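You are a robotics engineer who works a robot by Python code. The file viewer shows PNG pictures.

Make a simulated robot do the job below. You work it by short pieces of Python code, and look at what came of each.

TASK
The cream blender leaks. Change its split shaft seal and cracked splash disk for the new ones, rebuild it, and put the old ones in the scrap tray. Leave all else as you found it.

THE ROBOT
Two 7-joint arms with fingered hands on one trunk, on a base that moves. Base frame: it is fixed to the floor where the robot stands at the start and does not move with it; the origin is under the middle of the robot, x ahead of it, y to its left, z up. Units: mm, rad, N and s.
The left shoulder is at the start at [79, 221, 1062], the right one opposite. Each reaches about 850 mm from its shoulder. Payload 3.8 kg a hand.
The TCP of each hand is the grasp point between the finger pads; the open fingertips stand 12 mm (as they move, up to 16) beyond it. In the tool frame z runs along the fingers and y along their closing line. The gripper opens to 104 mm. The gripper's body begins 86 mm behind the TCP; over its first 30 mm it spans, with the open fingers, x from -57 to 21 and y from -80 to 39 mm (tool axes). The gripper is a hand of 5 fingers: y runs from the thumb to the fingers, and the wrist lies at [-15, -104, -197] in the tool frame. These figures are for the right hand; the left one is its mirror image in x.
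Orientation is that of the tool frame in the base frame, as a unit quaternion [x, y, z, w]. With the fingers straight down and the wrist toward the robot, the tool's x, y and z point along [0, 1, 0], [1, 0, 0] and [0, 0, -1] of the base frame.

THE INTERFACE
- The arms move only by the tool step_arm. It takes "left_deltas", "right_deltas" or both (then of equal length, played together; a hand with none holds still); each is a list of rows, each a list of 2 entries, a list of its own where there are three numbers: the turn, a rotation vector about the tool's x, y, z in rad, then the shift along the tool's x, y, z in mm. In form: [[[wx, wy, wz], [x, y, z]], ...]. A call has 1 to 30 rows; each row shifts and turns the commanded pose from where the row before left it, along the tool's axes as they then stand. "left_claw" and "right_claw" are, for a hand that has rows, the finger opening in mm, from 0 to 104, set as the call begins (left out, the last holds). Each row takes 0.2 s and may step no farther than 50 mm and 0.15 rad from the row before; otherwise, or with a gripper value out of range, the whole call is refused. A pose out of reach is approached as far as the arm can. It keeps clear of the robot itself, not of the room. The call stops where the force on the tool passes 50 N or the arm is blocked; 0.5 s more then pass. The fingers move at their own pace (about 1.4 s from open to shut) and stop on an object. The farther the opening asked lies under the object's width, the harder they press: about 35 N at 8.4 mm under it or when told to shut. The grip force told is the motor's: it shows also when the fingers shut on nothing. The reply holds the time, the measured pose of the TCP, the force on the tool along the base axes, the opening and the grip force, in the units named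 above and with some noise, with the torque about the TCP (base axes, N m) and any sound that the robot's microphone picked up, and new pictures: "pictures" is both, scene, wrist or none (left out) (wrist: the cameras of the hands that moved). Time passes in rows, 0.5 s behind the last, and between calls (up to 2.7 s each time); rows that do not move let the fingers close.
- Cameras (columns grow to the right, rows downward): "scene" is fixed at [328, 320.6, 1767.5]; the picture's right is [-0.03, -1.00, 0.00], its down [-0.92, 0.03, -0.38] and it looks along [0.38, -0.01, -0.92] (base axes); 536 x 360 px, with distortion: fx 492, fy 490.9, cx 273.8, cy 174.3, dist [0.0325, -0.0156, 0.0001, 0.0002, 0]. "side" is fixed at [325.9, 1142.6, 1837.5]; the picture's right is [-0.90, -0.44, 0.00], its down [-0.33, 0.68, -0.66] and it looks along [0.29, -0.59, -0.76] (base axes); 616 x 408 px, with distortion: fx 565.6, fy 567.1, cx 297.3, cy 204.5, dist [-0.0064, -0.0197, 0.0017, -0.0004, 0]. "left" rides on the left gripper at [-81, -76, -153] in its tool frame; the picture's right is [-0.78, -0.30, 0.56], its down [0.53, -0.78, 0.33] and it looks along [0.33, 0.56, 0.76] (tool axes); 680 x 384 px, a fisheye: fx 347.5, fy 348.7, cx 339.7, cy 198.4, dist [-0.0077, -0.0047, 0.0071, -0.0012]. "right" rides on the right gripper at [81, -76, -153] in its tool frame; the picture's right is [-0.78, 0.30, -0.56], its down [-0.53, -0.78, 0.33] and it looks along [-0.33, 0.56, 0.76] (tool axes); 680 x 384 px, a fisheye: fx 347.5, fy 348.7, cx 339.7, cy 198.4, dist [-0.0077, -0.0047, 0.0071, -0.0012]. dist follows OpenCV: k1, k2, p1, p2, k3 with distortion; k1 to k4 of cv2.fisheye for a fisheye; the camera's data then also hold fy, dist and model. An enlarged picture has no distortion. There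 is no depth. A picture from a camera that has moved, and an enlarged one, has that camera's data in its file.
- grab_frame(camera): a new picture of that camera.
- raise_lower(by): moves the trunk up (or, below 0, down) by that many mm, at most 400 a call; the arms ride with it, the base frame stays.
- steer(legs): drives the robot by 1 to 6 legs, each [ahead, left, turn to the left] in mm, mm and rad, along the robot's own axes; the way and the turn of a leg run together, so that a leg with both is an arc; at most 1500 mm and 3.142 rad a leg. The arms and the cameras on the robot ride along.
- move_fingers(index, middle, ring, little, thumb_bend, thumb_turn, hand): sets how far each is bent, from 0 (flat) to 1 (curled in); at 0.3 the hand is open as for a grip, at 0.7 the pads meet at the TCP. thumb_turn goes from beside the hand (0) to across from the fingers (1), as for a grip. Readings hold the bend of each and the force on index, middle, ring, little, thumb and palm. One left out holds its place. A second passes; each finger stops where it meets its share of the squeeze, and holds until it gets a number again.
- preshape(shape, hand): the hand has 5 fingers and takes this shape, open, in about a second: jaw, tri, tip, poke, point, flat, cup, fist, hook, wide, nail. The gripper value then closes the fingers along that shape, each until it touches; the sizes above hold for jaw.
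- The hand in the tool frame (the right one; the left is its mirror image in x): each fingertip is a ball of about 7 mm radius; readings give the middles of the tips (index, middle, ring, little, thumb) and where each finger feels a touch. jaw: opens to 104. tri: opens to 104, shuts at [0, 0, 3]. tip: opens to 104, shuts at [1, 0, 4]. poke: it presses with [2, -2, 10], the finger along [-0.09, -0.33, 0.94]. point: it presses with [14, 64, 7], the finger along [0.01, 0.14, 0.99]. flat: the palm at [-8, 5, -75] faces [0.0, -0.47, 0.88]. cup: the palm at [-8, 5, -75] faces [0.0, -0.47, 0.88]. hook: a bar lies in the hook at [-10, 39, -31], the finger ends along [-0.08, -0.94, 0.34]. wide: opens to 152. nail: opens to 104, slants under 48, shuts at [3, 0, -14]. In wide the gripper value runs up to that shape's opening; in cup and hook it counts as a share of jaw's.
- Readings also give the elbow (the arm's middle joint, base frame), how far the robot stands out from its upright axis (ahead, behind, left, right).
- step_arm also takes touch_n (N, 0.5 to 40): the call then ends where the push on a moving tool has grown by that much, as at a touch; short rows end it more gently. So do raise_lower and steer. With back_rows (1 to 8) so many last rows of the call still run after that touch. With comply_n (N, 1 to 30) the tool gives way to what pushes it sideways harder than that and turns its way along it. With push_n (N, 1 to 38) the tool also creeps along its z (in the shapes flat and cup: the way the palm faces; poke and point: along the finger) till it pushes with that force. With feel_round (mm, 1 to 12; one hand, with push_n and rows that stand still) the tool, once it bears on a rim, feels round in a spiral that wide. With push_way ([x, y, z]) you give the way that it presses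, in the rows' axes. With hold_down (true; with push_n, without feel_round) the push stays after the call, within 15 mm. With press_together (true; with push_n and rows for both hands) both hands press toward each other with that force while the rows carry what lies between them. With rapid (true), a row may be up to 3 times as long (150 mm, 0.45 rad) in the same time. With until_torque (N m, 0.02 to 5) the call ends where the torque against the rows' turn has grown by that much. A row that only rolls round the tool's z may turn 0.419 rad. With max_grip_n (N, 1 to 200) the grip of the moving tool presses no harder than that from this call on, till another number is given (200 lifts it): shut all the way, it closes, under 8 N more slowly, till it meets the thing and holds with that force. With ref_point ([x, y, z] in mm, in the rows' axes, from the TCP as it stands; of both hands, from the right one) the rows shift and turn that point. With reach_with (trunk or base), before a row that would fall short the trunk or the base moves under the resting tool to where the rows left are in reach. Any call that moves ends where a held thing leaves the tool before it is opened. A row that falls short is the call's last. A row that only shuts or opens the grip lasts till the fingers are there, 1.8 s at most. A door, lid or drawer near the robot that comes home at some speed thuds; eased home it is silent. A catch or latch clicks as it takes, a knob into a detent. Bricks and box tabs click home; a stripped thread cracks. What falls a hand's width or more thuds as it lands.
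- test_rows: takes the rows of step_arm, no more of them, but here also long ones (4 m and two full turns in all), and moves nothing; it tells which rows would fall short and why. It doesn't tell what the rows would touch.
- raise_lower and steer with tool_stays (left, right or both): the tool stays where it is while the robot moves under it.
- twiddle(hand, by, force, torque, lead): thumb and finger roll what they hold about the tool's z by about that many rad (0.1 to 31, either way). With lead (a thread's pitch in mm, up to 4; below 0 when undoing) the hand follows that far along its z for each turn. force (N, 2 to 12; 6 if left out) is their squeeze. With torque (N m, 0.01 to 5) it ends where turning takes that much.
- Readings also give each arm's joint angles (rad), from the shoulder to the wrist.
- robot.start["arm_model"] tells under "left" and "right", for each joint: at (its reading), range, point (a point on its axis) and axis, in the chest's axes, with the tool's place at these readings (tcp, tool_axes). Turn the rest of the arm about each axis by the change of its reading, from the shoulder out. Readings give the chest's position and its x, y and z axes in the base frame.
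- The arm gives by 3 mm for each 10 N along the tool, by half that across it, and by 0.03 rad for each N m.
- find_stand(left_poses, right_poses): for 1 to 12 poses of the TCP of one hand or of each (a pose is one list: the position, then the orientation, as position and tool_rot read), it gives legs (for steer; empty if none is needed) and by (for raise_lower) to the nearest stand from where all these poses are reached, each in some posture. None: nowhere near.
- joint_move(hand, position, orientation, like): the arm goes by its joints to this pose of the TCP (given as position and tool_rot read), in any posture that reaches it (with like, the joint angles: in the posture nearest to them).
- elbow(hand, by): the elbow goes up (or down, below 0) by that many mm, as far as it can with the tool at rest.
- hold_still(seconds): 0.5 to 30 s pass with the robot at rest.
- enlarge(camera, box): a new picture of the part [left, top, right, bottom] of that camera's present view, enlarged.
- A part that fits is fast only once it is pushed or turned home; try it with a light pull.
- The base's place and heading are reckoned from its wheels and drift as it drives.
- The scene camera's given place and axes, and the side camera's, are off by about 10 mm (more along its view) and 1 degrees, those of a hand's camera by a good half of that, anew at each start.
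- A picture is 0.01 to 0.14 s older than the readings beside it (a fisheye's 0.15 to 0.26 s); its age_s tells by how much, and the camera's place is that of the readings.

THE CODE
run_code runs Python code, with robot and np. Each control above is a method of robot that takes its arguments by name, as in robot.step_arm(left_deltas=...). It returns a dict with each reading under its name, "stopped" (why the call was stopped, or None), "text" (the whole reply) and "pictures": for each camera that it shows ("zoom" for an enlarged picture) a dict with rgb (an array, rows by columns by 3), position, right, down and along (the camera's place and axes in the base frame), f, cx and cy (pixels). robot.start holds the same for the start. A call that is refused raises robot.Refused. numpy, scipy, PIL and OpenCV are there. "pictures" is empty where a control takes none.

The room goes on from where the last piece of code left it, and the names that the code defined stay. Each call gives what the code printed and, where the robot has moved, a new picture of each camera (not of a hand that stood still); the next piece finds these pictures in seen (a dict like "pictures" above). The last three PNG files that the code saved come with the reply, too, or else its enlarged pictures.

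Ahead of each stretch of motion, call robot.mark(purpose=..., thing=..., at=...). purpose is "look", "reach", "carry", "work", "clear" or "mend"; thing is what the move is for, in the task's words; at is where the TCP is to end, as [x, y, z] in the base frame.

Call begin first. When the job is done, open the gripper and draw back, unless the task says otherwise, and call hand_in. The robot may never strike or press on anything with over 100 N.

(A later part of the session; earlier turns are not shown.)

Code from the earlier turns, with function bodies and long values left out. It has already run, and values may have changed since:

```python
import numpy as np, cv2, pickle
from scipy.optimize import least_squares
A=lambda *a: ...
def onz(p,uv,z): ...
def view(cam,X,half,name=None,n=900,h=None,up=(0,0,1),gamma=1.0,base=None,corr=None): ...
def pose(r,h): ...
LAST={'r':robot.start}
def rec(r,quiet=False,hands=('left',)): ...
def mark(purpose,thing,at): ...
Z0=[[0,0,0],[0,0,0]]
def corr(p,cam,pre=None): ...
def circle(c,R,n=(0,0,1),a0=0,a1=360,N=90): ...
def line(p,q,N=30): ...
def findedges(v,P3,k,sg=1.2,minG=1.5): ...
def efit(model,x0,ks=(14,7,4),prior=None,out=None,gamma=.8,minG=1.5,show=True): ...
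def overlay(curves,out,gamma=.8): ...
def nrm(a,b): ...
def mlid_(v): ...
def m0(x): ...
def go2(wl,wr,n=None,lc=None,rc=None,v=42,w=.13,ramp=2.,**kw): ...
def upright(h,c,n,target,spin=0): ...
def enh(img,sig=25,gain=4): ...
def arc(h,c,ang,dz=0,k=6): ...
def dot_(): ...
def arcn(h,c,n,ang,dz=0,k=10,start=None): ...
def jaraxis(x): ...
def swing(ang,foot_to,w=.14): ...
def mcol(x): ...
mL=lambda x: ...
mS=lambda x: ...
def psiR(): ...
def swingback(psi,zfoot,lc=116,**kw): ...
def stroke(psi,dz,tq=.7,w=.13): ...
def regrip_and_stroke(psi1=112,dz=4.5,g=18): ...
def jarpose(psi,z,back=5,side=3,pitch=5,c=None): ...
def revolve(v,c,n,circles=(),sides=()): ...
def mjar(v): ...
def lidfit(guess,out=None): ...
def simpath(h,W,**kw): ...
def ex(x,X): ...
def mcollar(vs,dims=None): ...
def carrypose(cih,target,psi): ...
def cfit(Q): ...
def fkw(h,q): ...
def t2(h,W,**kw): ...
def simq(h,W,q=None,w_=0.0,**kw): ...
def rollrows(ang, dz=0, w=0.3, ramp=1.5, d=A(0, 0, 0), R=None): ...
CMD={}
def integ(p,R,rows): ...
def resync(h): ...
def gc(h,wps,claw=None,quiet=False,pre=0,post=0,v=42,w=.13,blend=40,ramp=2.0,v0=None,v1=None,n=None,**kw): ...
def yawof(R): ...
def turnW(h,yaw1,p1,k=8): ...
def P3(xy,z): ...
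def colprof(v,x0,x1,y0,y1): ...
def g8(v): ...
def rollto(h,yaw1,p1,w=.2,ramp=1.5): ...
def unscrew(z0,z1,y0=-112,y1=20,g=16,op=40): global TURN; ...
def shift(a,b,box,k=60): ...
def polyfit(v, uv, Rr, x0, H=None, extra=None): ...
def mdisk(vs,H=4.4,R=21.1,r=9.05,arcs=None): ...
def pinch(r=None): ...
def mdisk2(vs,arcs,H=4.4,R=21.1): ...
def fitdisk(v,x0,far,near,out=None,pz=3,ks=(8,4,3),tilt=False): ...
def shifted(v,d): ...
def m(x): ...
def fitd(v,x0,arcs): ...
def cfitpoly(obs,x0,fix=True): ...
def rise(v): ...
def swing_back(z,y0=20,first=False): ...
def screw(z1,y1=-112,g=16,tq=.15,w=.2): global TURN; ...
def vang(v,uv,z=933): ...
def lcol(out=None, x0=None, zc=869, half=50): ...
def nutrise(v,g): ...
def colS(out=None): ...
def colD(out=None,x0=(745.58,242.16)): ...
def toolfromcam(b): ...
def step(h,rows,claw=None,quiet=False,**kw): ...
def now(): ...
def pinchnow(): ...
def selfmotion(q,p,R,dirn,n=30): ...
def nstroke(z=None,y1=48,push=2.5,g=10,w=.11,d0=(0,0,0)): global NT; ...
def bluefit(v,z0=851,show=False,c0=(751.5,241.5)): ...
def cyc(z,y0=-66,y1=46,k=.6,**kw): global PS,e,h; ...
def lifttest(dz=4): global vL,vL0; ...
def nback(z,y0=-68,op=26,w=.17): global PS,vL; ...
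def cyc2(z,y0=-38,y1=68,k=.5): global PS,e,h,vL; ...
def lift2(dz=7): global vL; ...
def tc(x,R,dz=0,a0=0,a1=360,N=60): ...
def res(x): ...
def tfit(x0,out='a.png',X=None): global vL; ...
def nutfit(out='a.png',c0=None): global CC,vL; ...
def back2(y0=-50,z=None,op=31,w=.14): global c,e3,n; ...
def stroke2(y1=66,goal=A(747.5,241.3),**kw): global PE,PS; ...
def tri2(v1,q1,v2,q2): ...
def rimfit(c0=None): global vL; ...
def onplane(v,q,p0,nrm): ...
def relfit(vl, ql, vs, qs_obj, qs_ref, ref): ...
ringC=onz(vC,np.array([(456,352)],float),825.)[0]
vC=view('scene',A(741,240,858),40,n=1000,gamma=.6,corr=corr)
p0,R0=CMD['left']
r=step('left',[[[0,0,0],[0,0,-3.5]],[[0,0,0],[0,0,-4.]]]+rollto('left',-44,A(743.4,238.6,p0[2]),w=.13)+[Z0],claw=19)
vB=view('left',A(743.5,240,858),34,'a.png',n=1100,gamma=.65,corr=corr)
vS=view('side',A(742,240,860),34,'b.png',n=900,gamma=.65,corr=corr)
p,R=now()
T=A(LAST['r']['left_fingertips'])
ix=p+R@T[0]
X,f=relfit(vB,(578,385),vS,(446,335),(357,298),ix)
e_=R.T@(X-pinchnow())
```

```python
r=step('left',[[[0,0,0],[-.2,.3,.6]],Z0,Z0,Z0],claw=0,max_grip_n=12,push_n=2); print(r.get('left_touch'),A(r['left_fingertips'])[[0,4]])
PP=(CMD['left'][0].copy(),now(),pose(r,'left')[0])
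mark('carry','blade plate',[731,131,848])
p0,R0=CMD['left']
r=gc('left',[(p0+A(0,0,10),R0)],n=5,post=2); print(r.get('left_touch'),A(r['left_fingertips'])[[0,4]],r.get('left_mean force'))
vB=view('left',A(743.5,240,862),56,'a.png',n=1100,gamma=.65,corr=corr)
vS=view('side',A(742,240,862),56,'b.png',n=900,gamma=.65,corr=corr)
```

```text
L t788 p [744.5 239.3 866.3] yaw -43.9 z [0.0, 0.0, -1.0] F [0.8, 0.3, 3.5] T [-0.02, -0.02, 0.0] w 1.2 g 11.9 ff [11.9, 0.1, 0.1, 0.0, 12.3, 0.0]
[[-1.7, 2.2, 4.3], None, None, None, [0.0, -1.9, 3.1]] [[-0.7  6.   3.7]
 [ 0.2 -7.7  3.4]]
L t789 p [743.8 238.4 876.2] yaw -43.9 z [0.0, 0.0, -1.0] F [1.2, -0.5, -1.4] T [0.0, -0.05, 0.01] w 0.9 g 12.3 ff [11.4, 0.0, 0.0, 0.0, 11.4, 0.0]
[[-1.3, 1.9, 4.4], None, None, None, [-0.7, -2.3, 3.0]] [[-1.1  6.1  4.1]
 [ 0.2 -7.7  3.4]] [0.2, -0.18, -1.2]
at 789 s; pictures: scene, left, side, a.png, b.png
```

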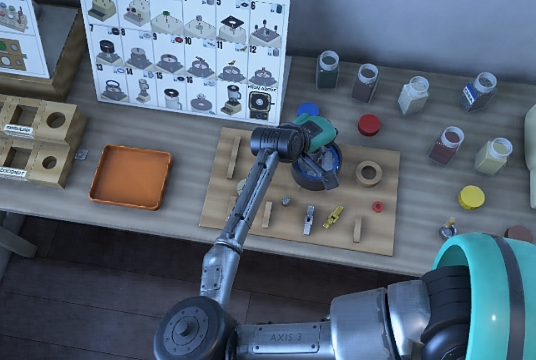

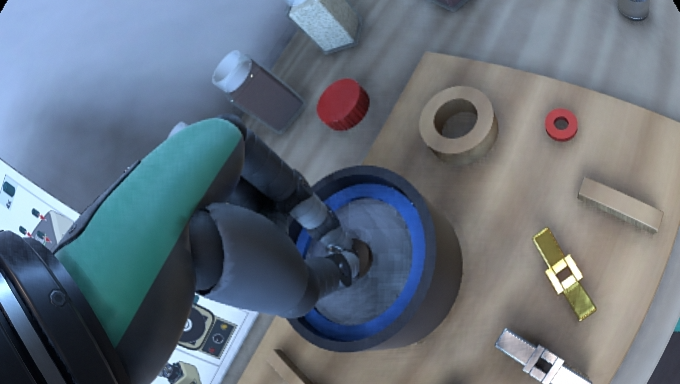

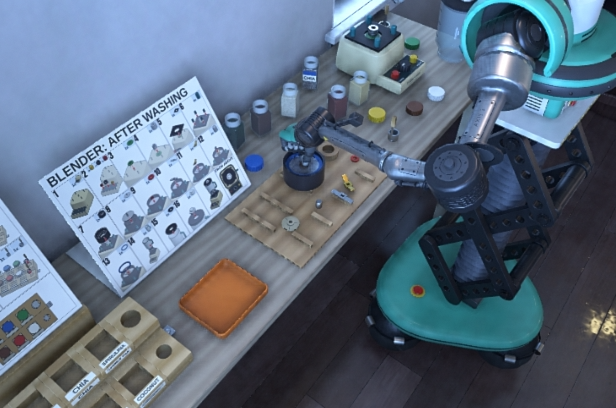

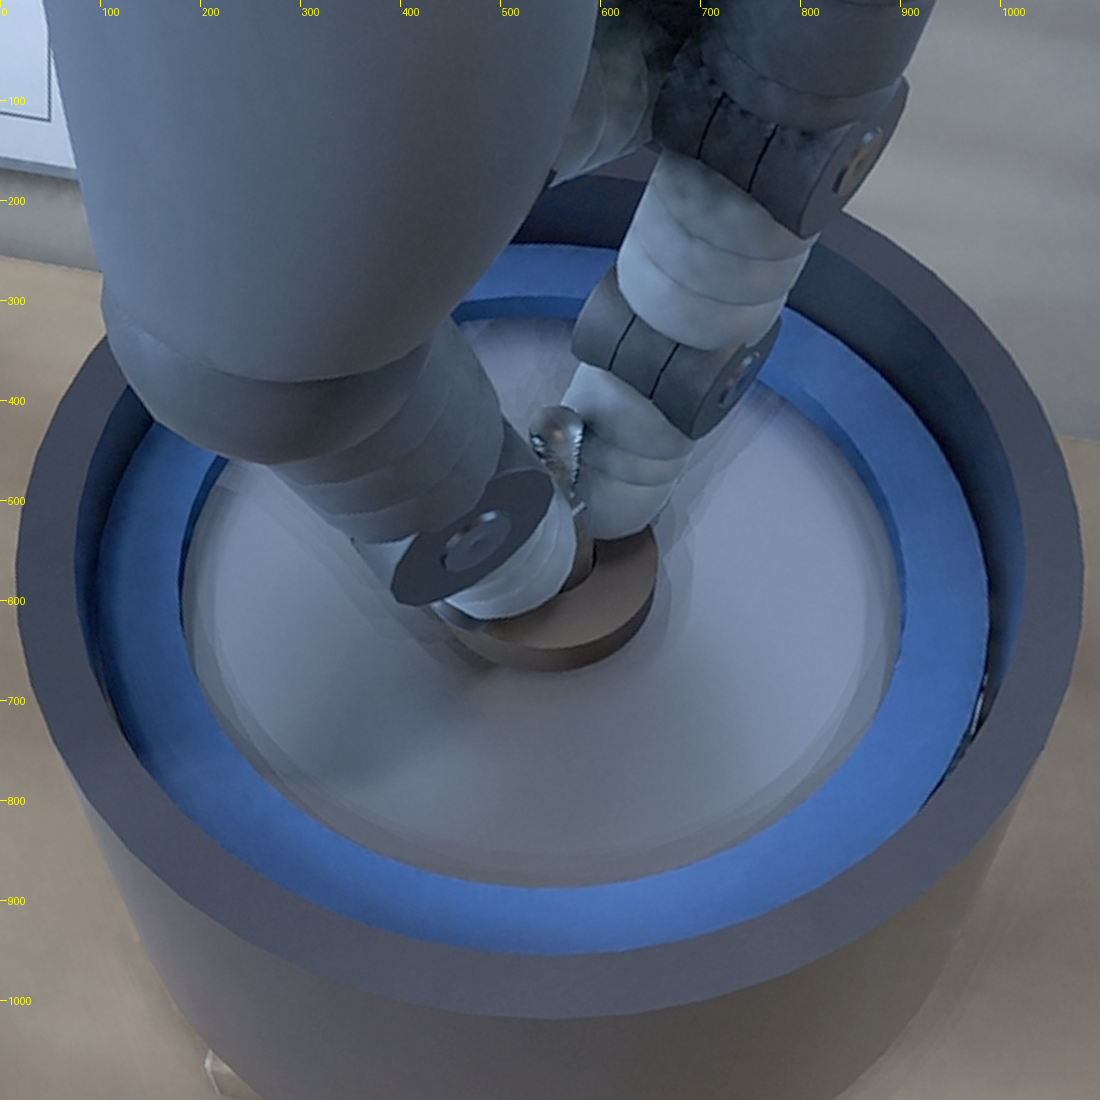

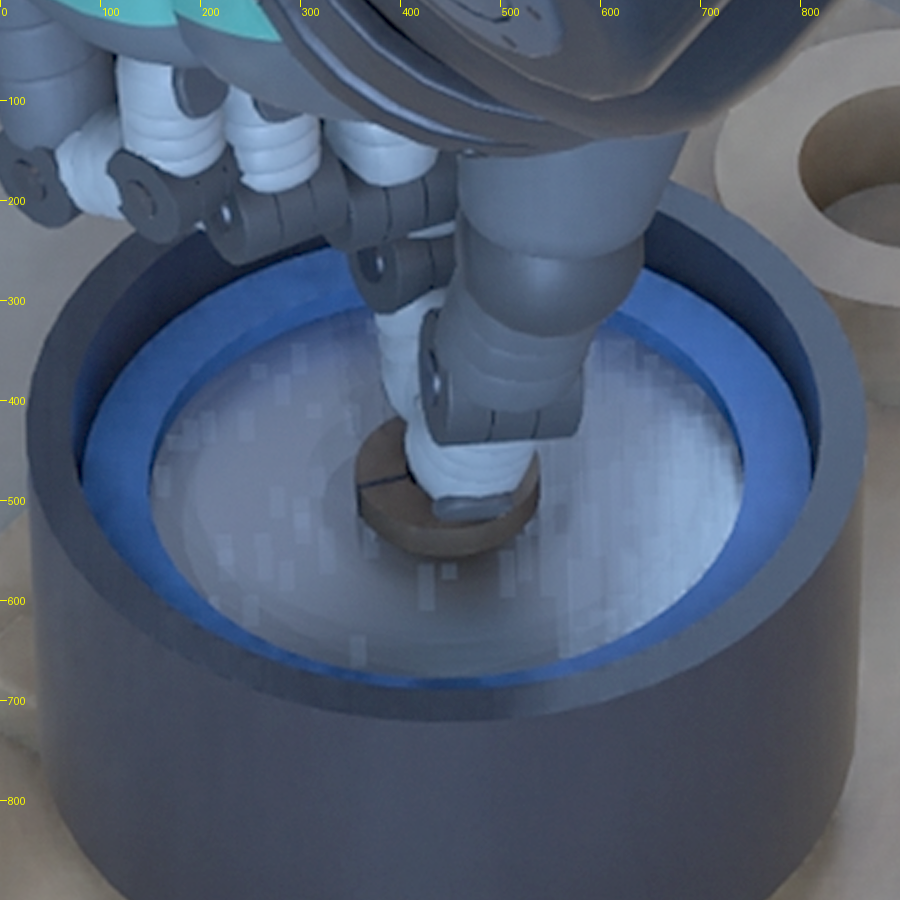

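```python
p0,R0=CMD['left']; PR=A(732.6,129)
W=[(P3(p0,914),R0),(P3(PR+A(0,2),914),R0),(P3(PR,868),R0)]
print(t2('left',W,blend=9,v=14))
mark('carry','blade plate',P3(PR,845).tolist())
r=gc('left',W,blend=9,v=14,ramp=3,post=1); print(r.get('left_touch'))
vB=view('left',P3(PR,840),75,'a.png',n=1100,gamma=.65,corr=corr)
vS=view('side',P3(PR,840),75,'b.png',n=900,gamma=.65,corr=corr)
vC=view('scene',P3(PR,840),75,'c.png',n=900,gamma=.65,corr=corr)
print(A(r['left_joint angles']))
```

```text
(16, 'every row is in reach')
L t793 p [734.3 129.1 868.8] yaw -43.9 z [-0.003, 0.001, -1.0] F [-0.9, -0.2, -2.0] T [-0.01, -0.04, -0.01] w 0.4 g 11.8 ff [10.9, 0.0, 0.0, 0.0, 10.7, 0.0]
[[-4.9, 2.1, 3.7], None, None, None, [-2.8, -2.8, 2.4]]
[-0.37  1.23 -0.06  2.1   1.03 -0.69  0.02]
at 793 s; pictures: scene, left, side, a.png, b.png, c.png
```

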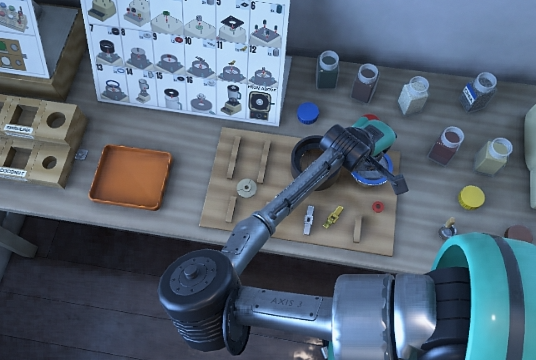

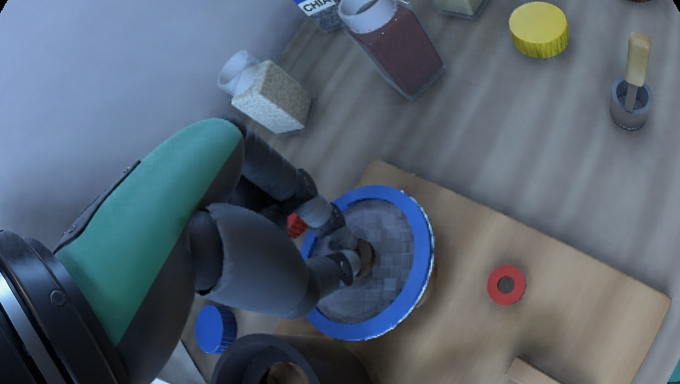

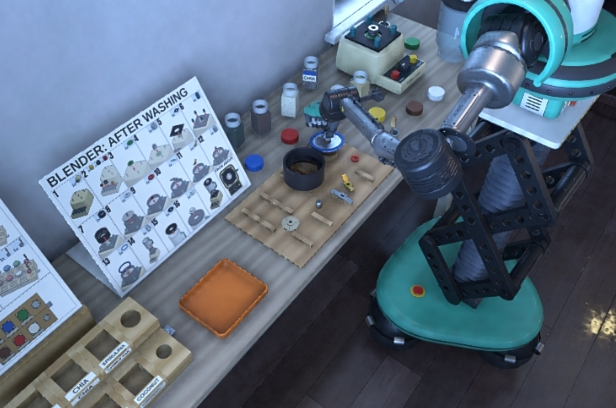

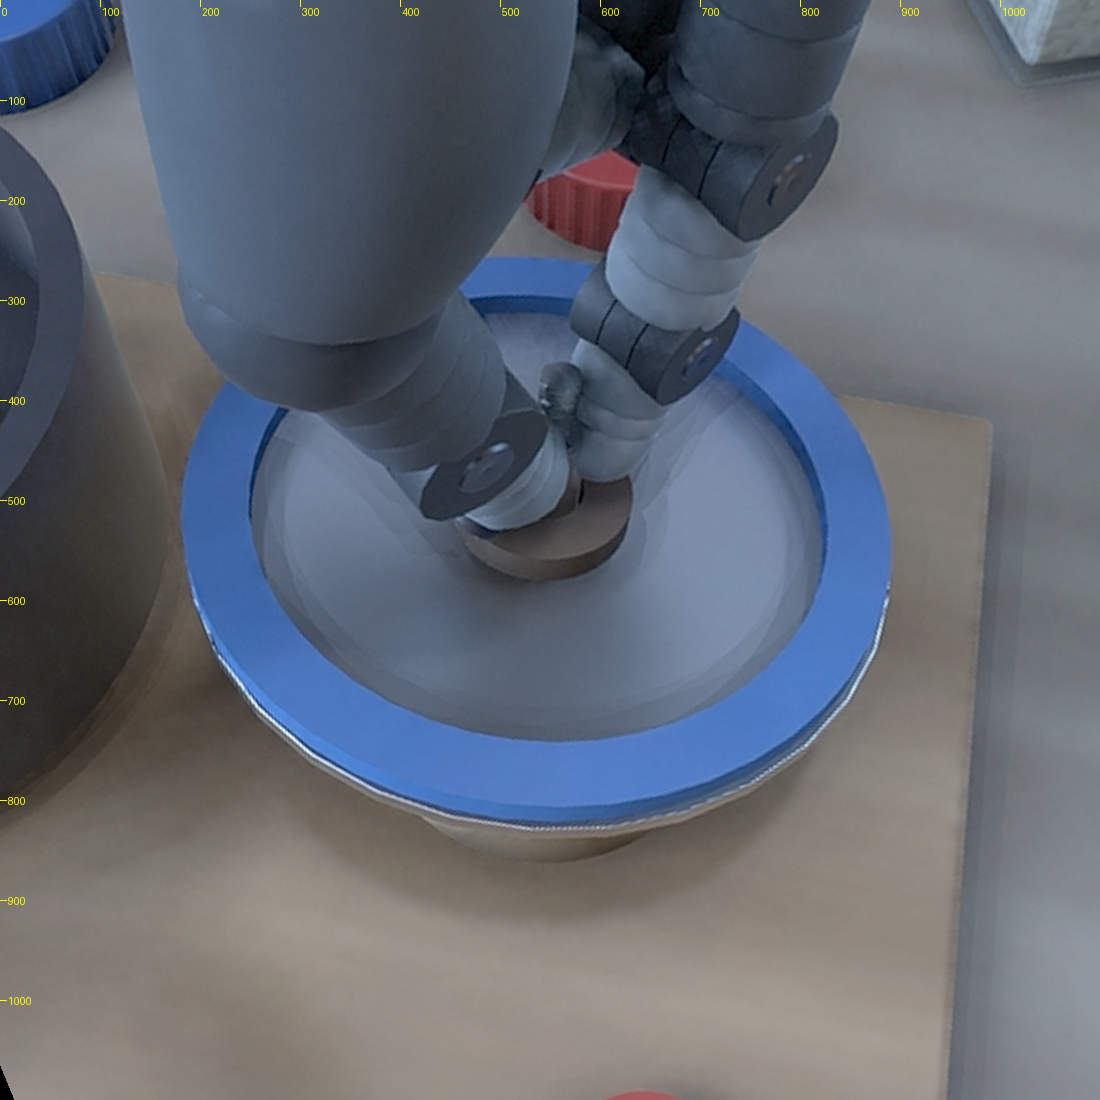

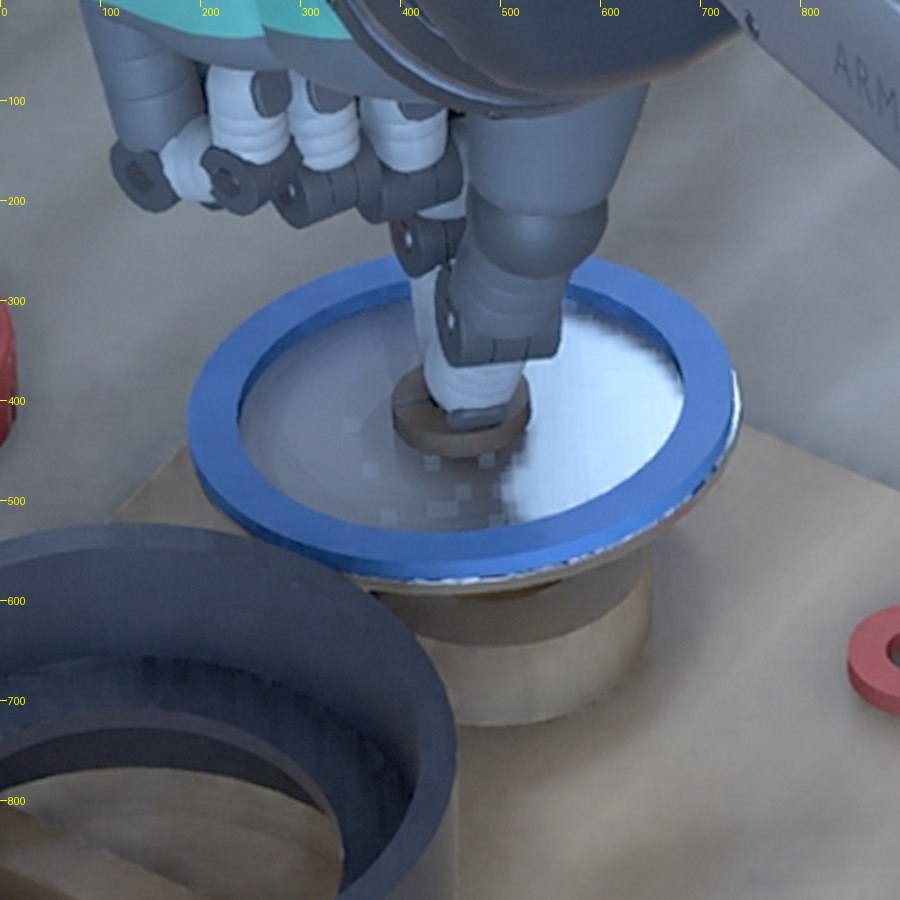

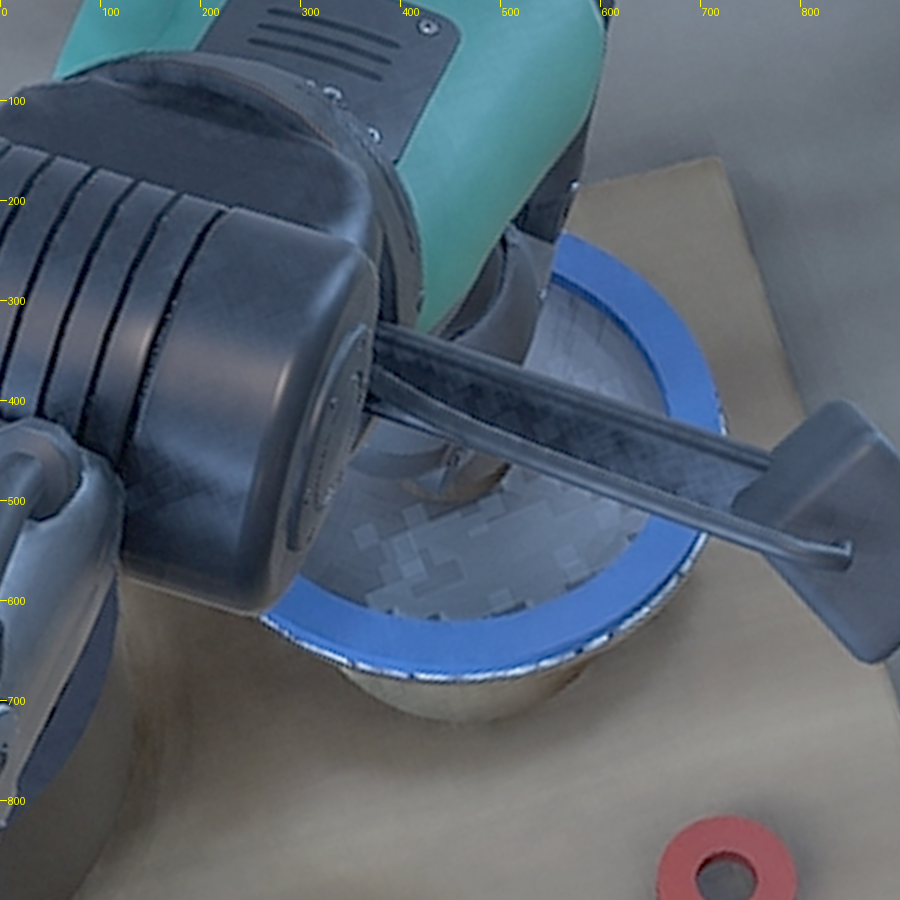

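```python
p0,R0=CMD['left']
r=gc('left',[(p0+A(0,0,-28),R0)],n=7,ramp=1,touch_n=3.0); print(r.get('left_touch'))
vB=view('left',P3(PR,832),75,'a.png',n=1100,gamma=.65,corr=corr)
vS=view('side',P3(PR,832),75,'b.png',n=900,gamma=.65,corr=corr)
```

```text
L t795 p [733.5 129.7 848.9] yaw -43.9 z [-0.001, -0.003, -1.0] F [-3.9, -0.1, -0.4] T [-0.01, 0.04, 0.0] w 1.8 g 11.9 ff [13.4, 0.0, 0.1, 0.1, 15.6, 0.1]
   stopped: stopped in row 7 (left hand): the force on the tool changed by as much as was asked; the commanded pose now lies on the row's line, as far along as the tool got []
[[-2.2, 1.4, 3.6], None, None, None, [-1.9, -4.5, 3.3]]
at 795 s; pictures: scene, left, side, a.png, b.png
```

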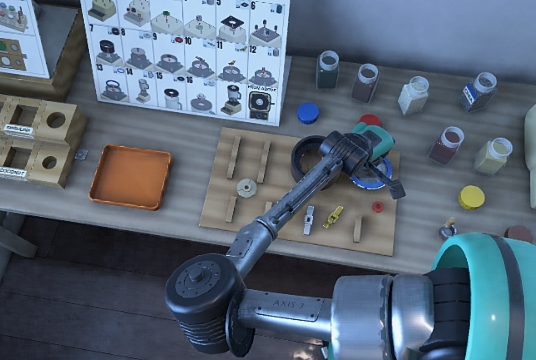

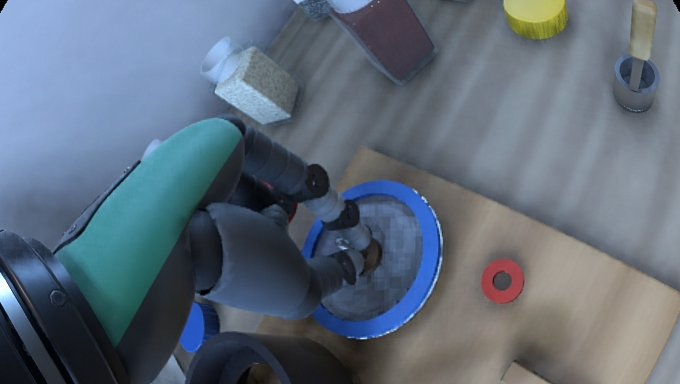

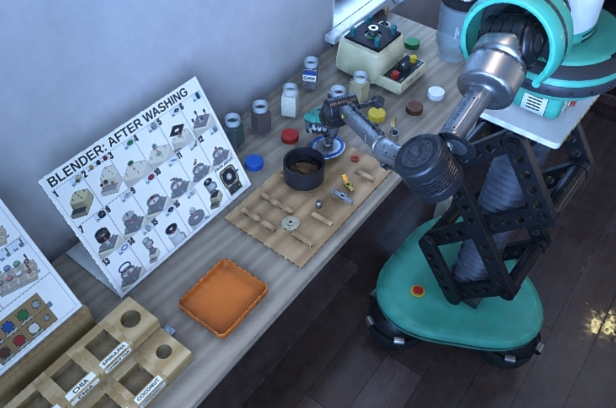

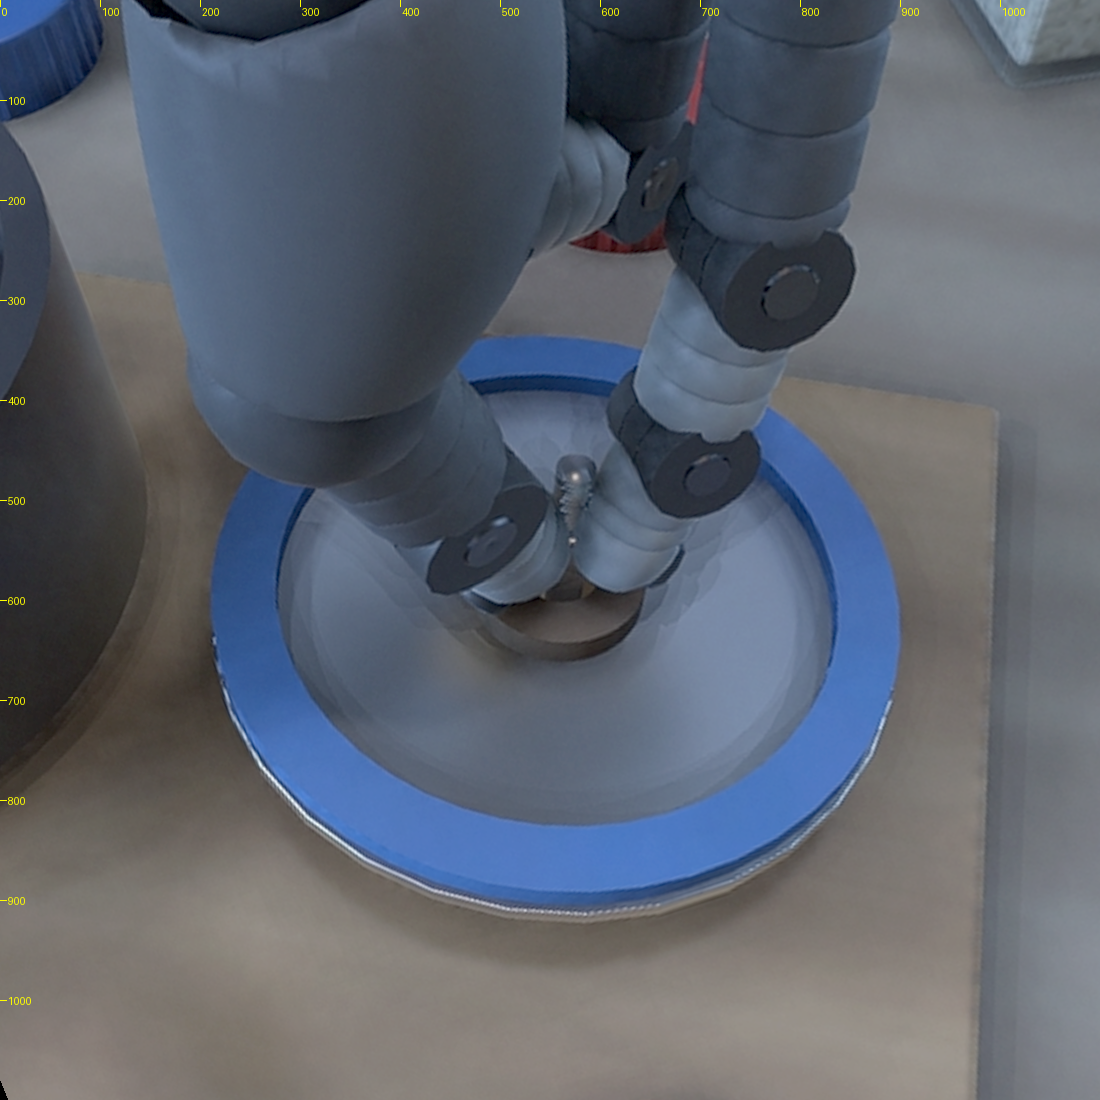

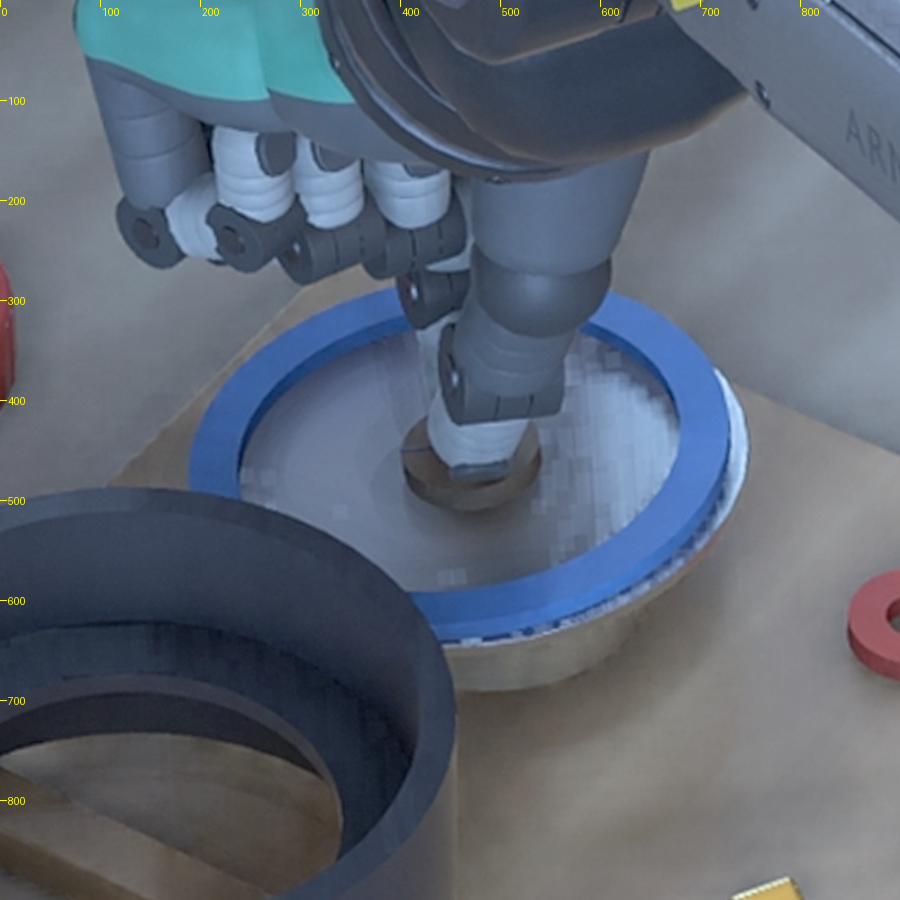

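```python
print(LAST['r']['text'][:700])
pts=[(vB,[(520,336),(640,346),(800,430),(880,530),(899,630),(860,760),(740,858),(580,891),(400,855),(270,765),(212,610),(245,465)],45.3,0),(vB,[(540,375),(770,440),(837,600),(760,755),(580,825),(400,785),(277,600),(310,490)],37.1,0)]
s=least_squares(res,[732,129,835,0,.1],x_scale=[1,1,1,.02,.02]); print('gasket L',s.x,np.degrees(s.x[3:]),s.fun.max())
pts=[(vS,[(395,288),(260,350),(190,470),(612,294),(700,350),(731,430),(690,520),(580,595),(430,622)],45.3,0),(vS,[(400,316),(280,380),(238,480),(590,320),(660,365),(680,430),(630,520),(520,578),(420,592)],37.1,0)]
s=least_squares(res,[732,129,835,0,.1],x_scale=[1,1,1,.02,.02]); print('gasket S',s.x,np.degrees(s.x[3:]),s.fun.max())
print(now()[0])
```

```text
time_s: 794.8
left_position: [733.5, 129.7, 848.9]
left_tool_rot: [0.92, 0.391, -0.001, 0.001]
left_wrist_force: [-3.9, -0.1, -0.4]
left_torque: [-0.01, 0.04, 0.0]
left_gripper_width: 1.8
left_gripper_force: 11.9
left_shape: tip
left_bend: [0.7, 1.0, 1.0, 1.0, 0.68, 1.0]
left_finger forces: [13.4, 0.0, 0.1, 0.1, 15.6, 0.1]
left_fingertips: [[-2.7, 5.5, 3.6], [7.3, -2.5, -57.4], [24.8, -5.0, -66.6], [37.0, -5.8, -71.2], [-0.7, -8.4, 1.7]]
left_touch: [[-2.2, 1.4, 3.6], -, -, -, [-1.9, -4.5, 3.3]]
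left_joint angles: [-0.33, 1.183, -0.126, 2.063, 1.0, -0.677, -0.009]
left_elbow: [425.7, 410.5, 1143.5]
right_position: [756.1, -454.9, 956.1]
right_tool_rot: [0.339, 0.931, 0.125, 0.046]
right_wris
gasket L [726.78 127.84 835.37   0.05   0.08] [2.7  4.43] 1.6992824719081383
gasket S [730.49 129.89 834.53   0.01   0.13] [0.41 7.36] 0.4390974039118276
[731.66 131.43 848.95]
at 795 s; pictures: none, as the robot has not moved
```

```python
p0,R0=CMD['left']; print(p0)
r=gc('left',[(p0+A(-5.5,-.5,-1.0),R0)],n=3,post=1); print(r.get('left_touch'),r.get('left_mean force'))
vB=view('left',P3(PR,832),75,'a.png',n=1100,gamma=.65,corr=corr)
vS=view('side',P3(PR,832),75,'b.png',n=900,gamma=.65,corr=corr)
```

```text
[734.08 129.71 848.9 ]
L t796 p [726.9 128.4 849.4] yaw -43.9 z [0.0, 0.0, -1.0] F [1.1, 1.0, -0.1] T [-0.01, -0.04, -0.03] w 0.7 g 12.1 ff [10.6, 0.1, 0.1, 0.0, 10.4, 0.1]
[[-2.4, 3.1, 3.9], None, None, None, [-4.2, -2.0, 2.9]] None
at 796 s; pictures: scene, left, side, a.png, b.png
```

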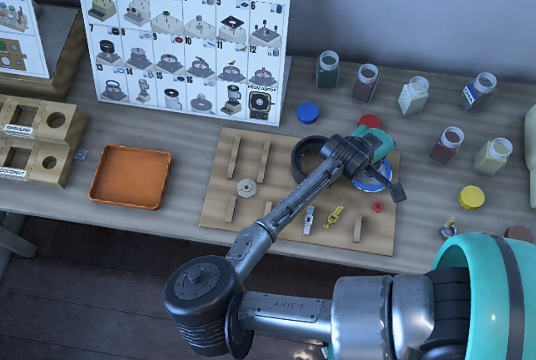

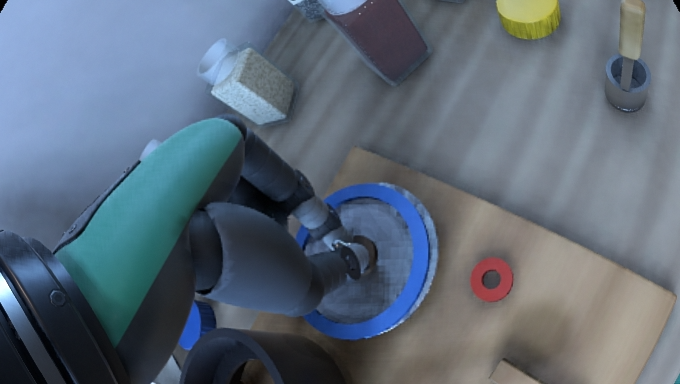

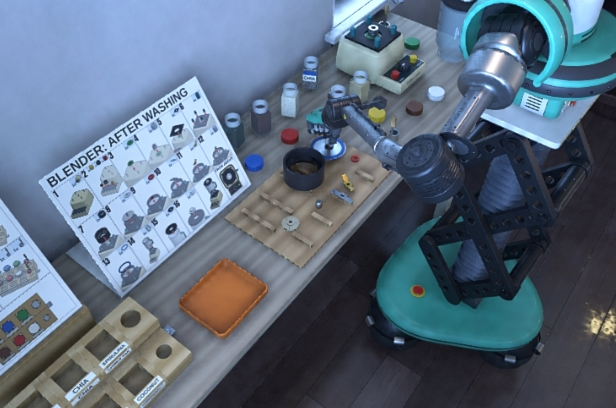

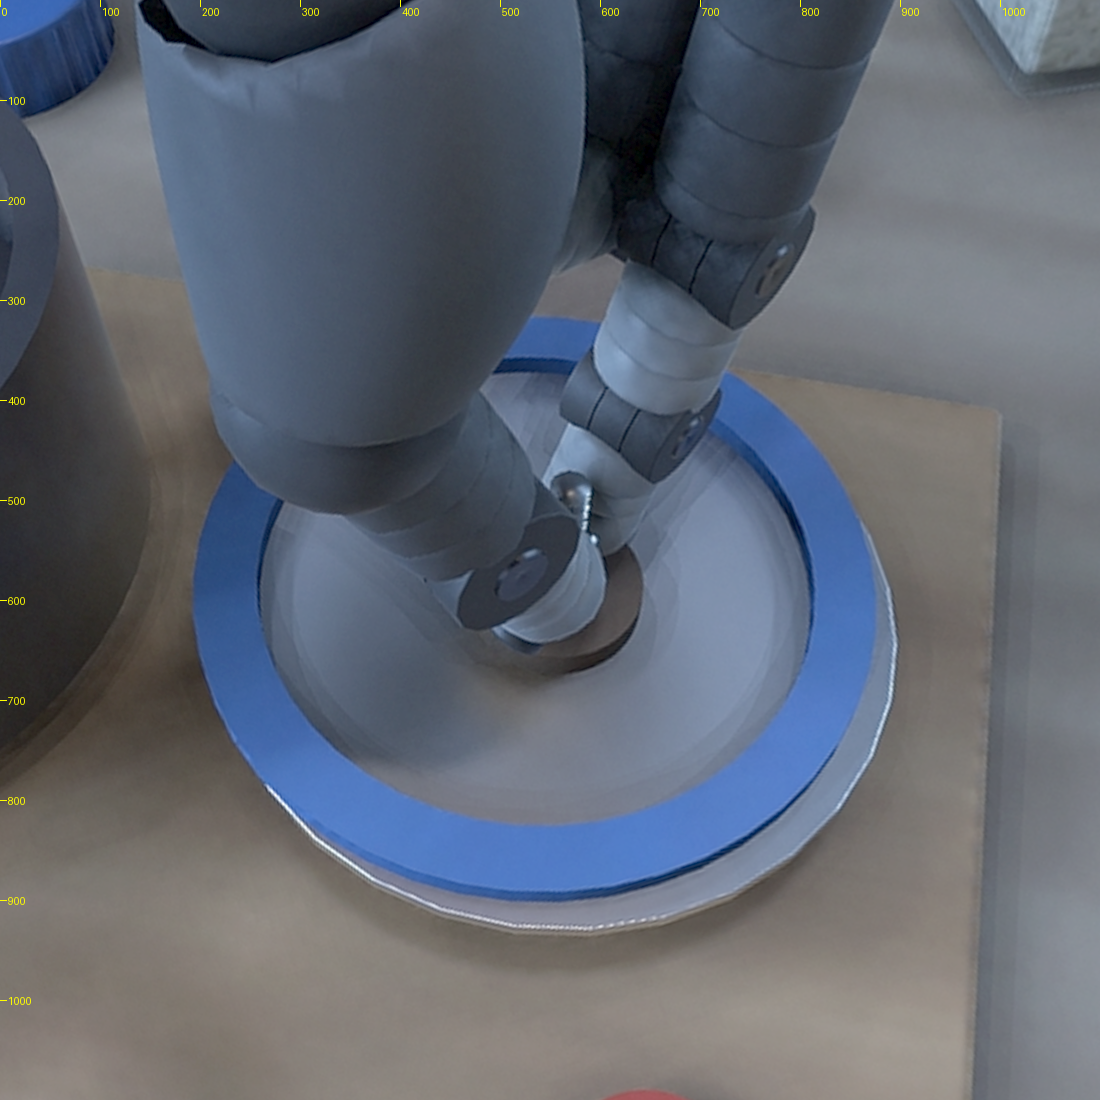

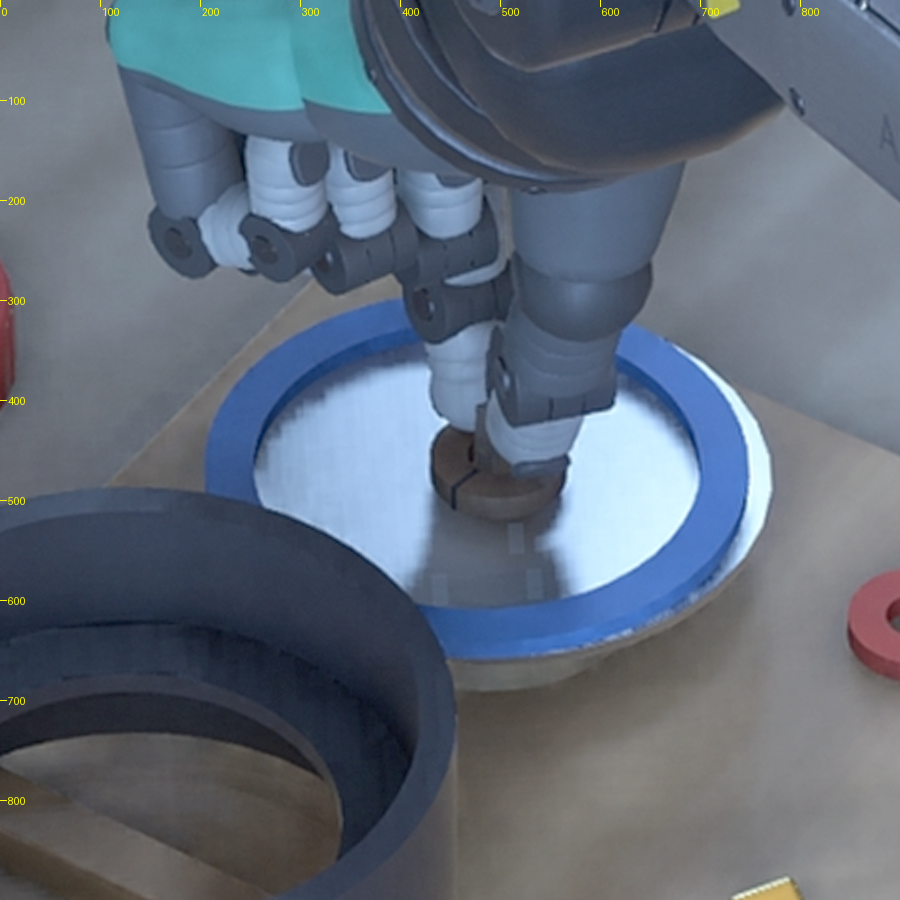

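```python
pts=[(vS,[(400,300),(270,355),(205,470),(636,322),(710,375),(748,470),(700,565),(580,620),(450,636)],45.3,0),(vS,[(415,327),(300,380),(255,470),(625,357),(675,400),(699,470),(650,552),(540,602),(425,606)],37.1,0)]
s=least_squares(res,[727,129,835,0,.05],x_scale=[1,1,1,.02,.02]); print('gasket S',s.x,np.degrees(s.x[3:]),s.fun.max())
pts=[(vB,[(540,317),(730,375),(840,490),(876,610),(830,760),(700,858),(550,890),(380,850),(250,750),(193,600),(232,465)],45.3,0),(vB,[(540,357),(750,440),(815,600),(740,750),(550,825),(380,785),(257,600),(280,500)],37.1,0)]
s=least_squares(res,[727,129,835,0,.05],x_scale=[1,1,1,.02,.02]); print('gasket L',s.x,np.degrees(s.x[3:]),s.fun.max())
print(now()[0]); vC=view('scene',P3(PR,832),75,'c.png',n=900,gamma=.65,corr=corr)
```

```text
gasket S [728.4  127.27 829.3    0.04   0.03] [2.46 1.85] 0.7893038853887608
gasket L [728.71 130.4  833.66   0.05  -0.01] [ 2.98 -0.54] 0.6402746744255434
[727.34 130.45 848.88]
at 796 s; pictures: c.png
```

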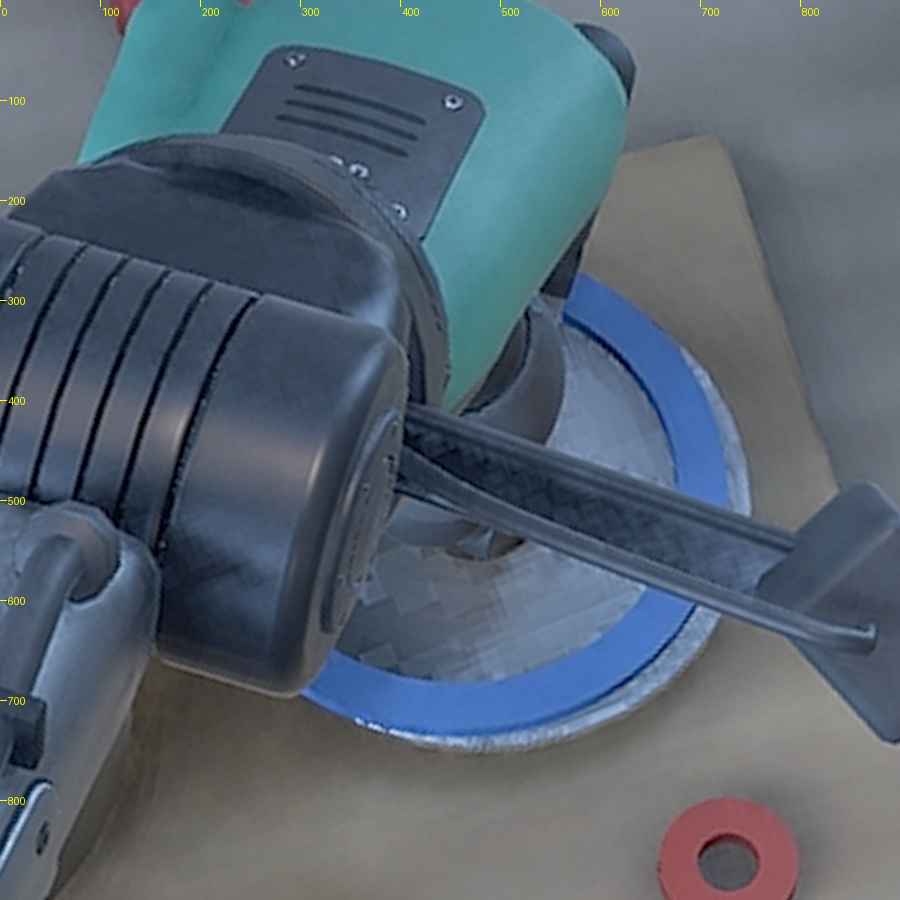

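```python
p0,R0=CMD['left']
r=gc('left',[(p0+A(0,0,-4.5),R0)],n=4,touch_n=2.5); print(r.get('left_touch'))
vS=view('side',P3(PR,832),75,'c.png',n=900,gamma=.65,corr=corr)
```

```text
L t797 p [727.7 128.2 847.5] yaw -43.9 z [0.0, 0.0, -1.0] F [0.4, 1.1, -0.5] T [-0.01, -0.01, 0.0] w 1.1 g 12.0 ff [11.2, 0.0, 0.0, 0.0, 11.2, 0.0]
   stopped: stopped in row 4 (left hand): the force on the tool changed by as much as was asked; the commanded pose now lies on the row's line, as far along as the tool got []
[[-2.3, 1.9, 4.0], None, None, None, [-2.1, -3.0, 3.8]]
at 797 s; pictures: scene, side, c.png
```

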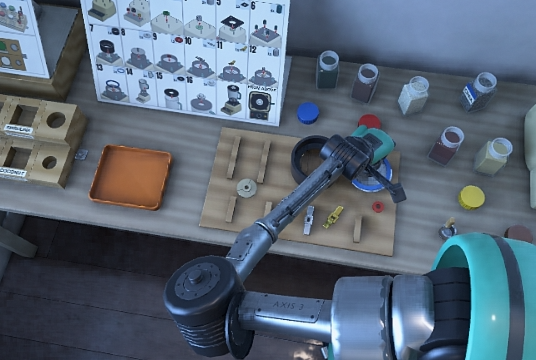

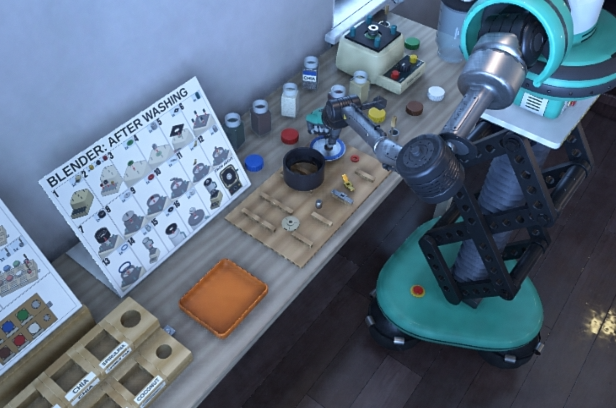

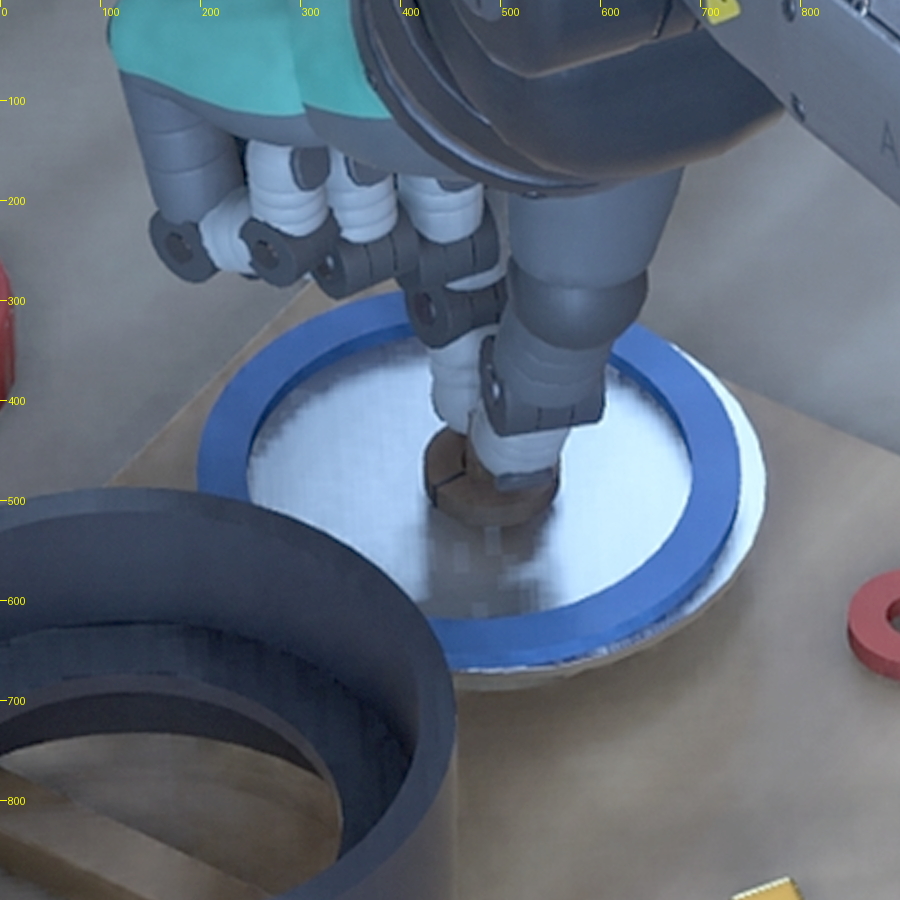

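```python
mark('clear','blade plate',[727.5,128.3,852])
r=gc('left',[(CMD['left'][0]+A(0,0,4),CMD['left'][1])],n=2,pre=1,claw=40)
mark('reach','split old shaft seal',[726,128,823])
r=rec(robot.preshape(shape='nail',hand='left'),False,('left',))
vB=view('left',A(726,128,832),62,'a.png',n=1100,gamma=.65,corr=corr)
vS=view('side',A(725,128,832),62,'b.png',n=900,gamma=.65,corr=corr)
print(now()[0],CMD['left'][0])
```

```text
L t799 p [727.3 129.7 850.9] yaw -43.9 z [0.0, 0.0, -1.0] F [-0.7, 0.3, 0.4] T [0.0, 0.03, 0.0] w 40.6 g 0.1 ff [0.0, 0.0, 0.0, 0.0, 0.0, 0.0]
L t800 p [727.3 129.8 850.7] yaw -43.9 z [0.0, 0.0, -1.0] F [0.5, -0.2, 0.0] T [0.01, 0.01, 0.01] w 103.9 g 0.1 ff [0.0, 0.0, 0.0, 0.0, 0.0, 0.0]
[727.1  129.7  850.79] [727.7 128.2 851.5]
at 800 s; pictures: scene, left, side, a.png, b.png
```

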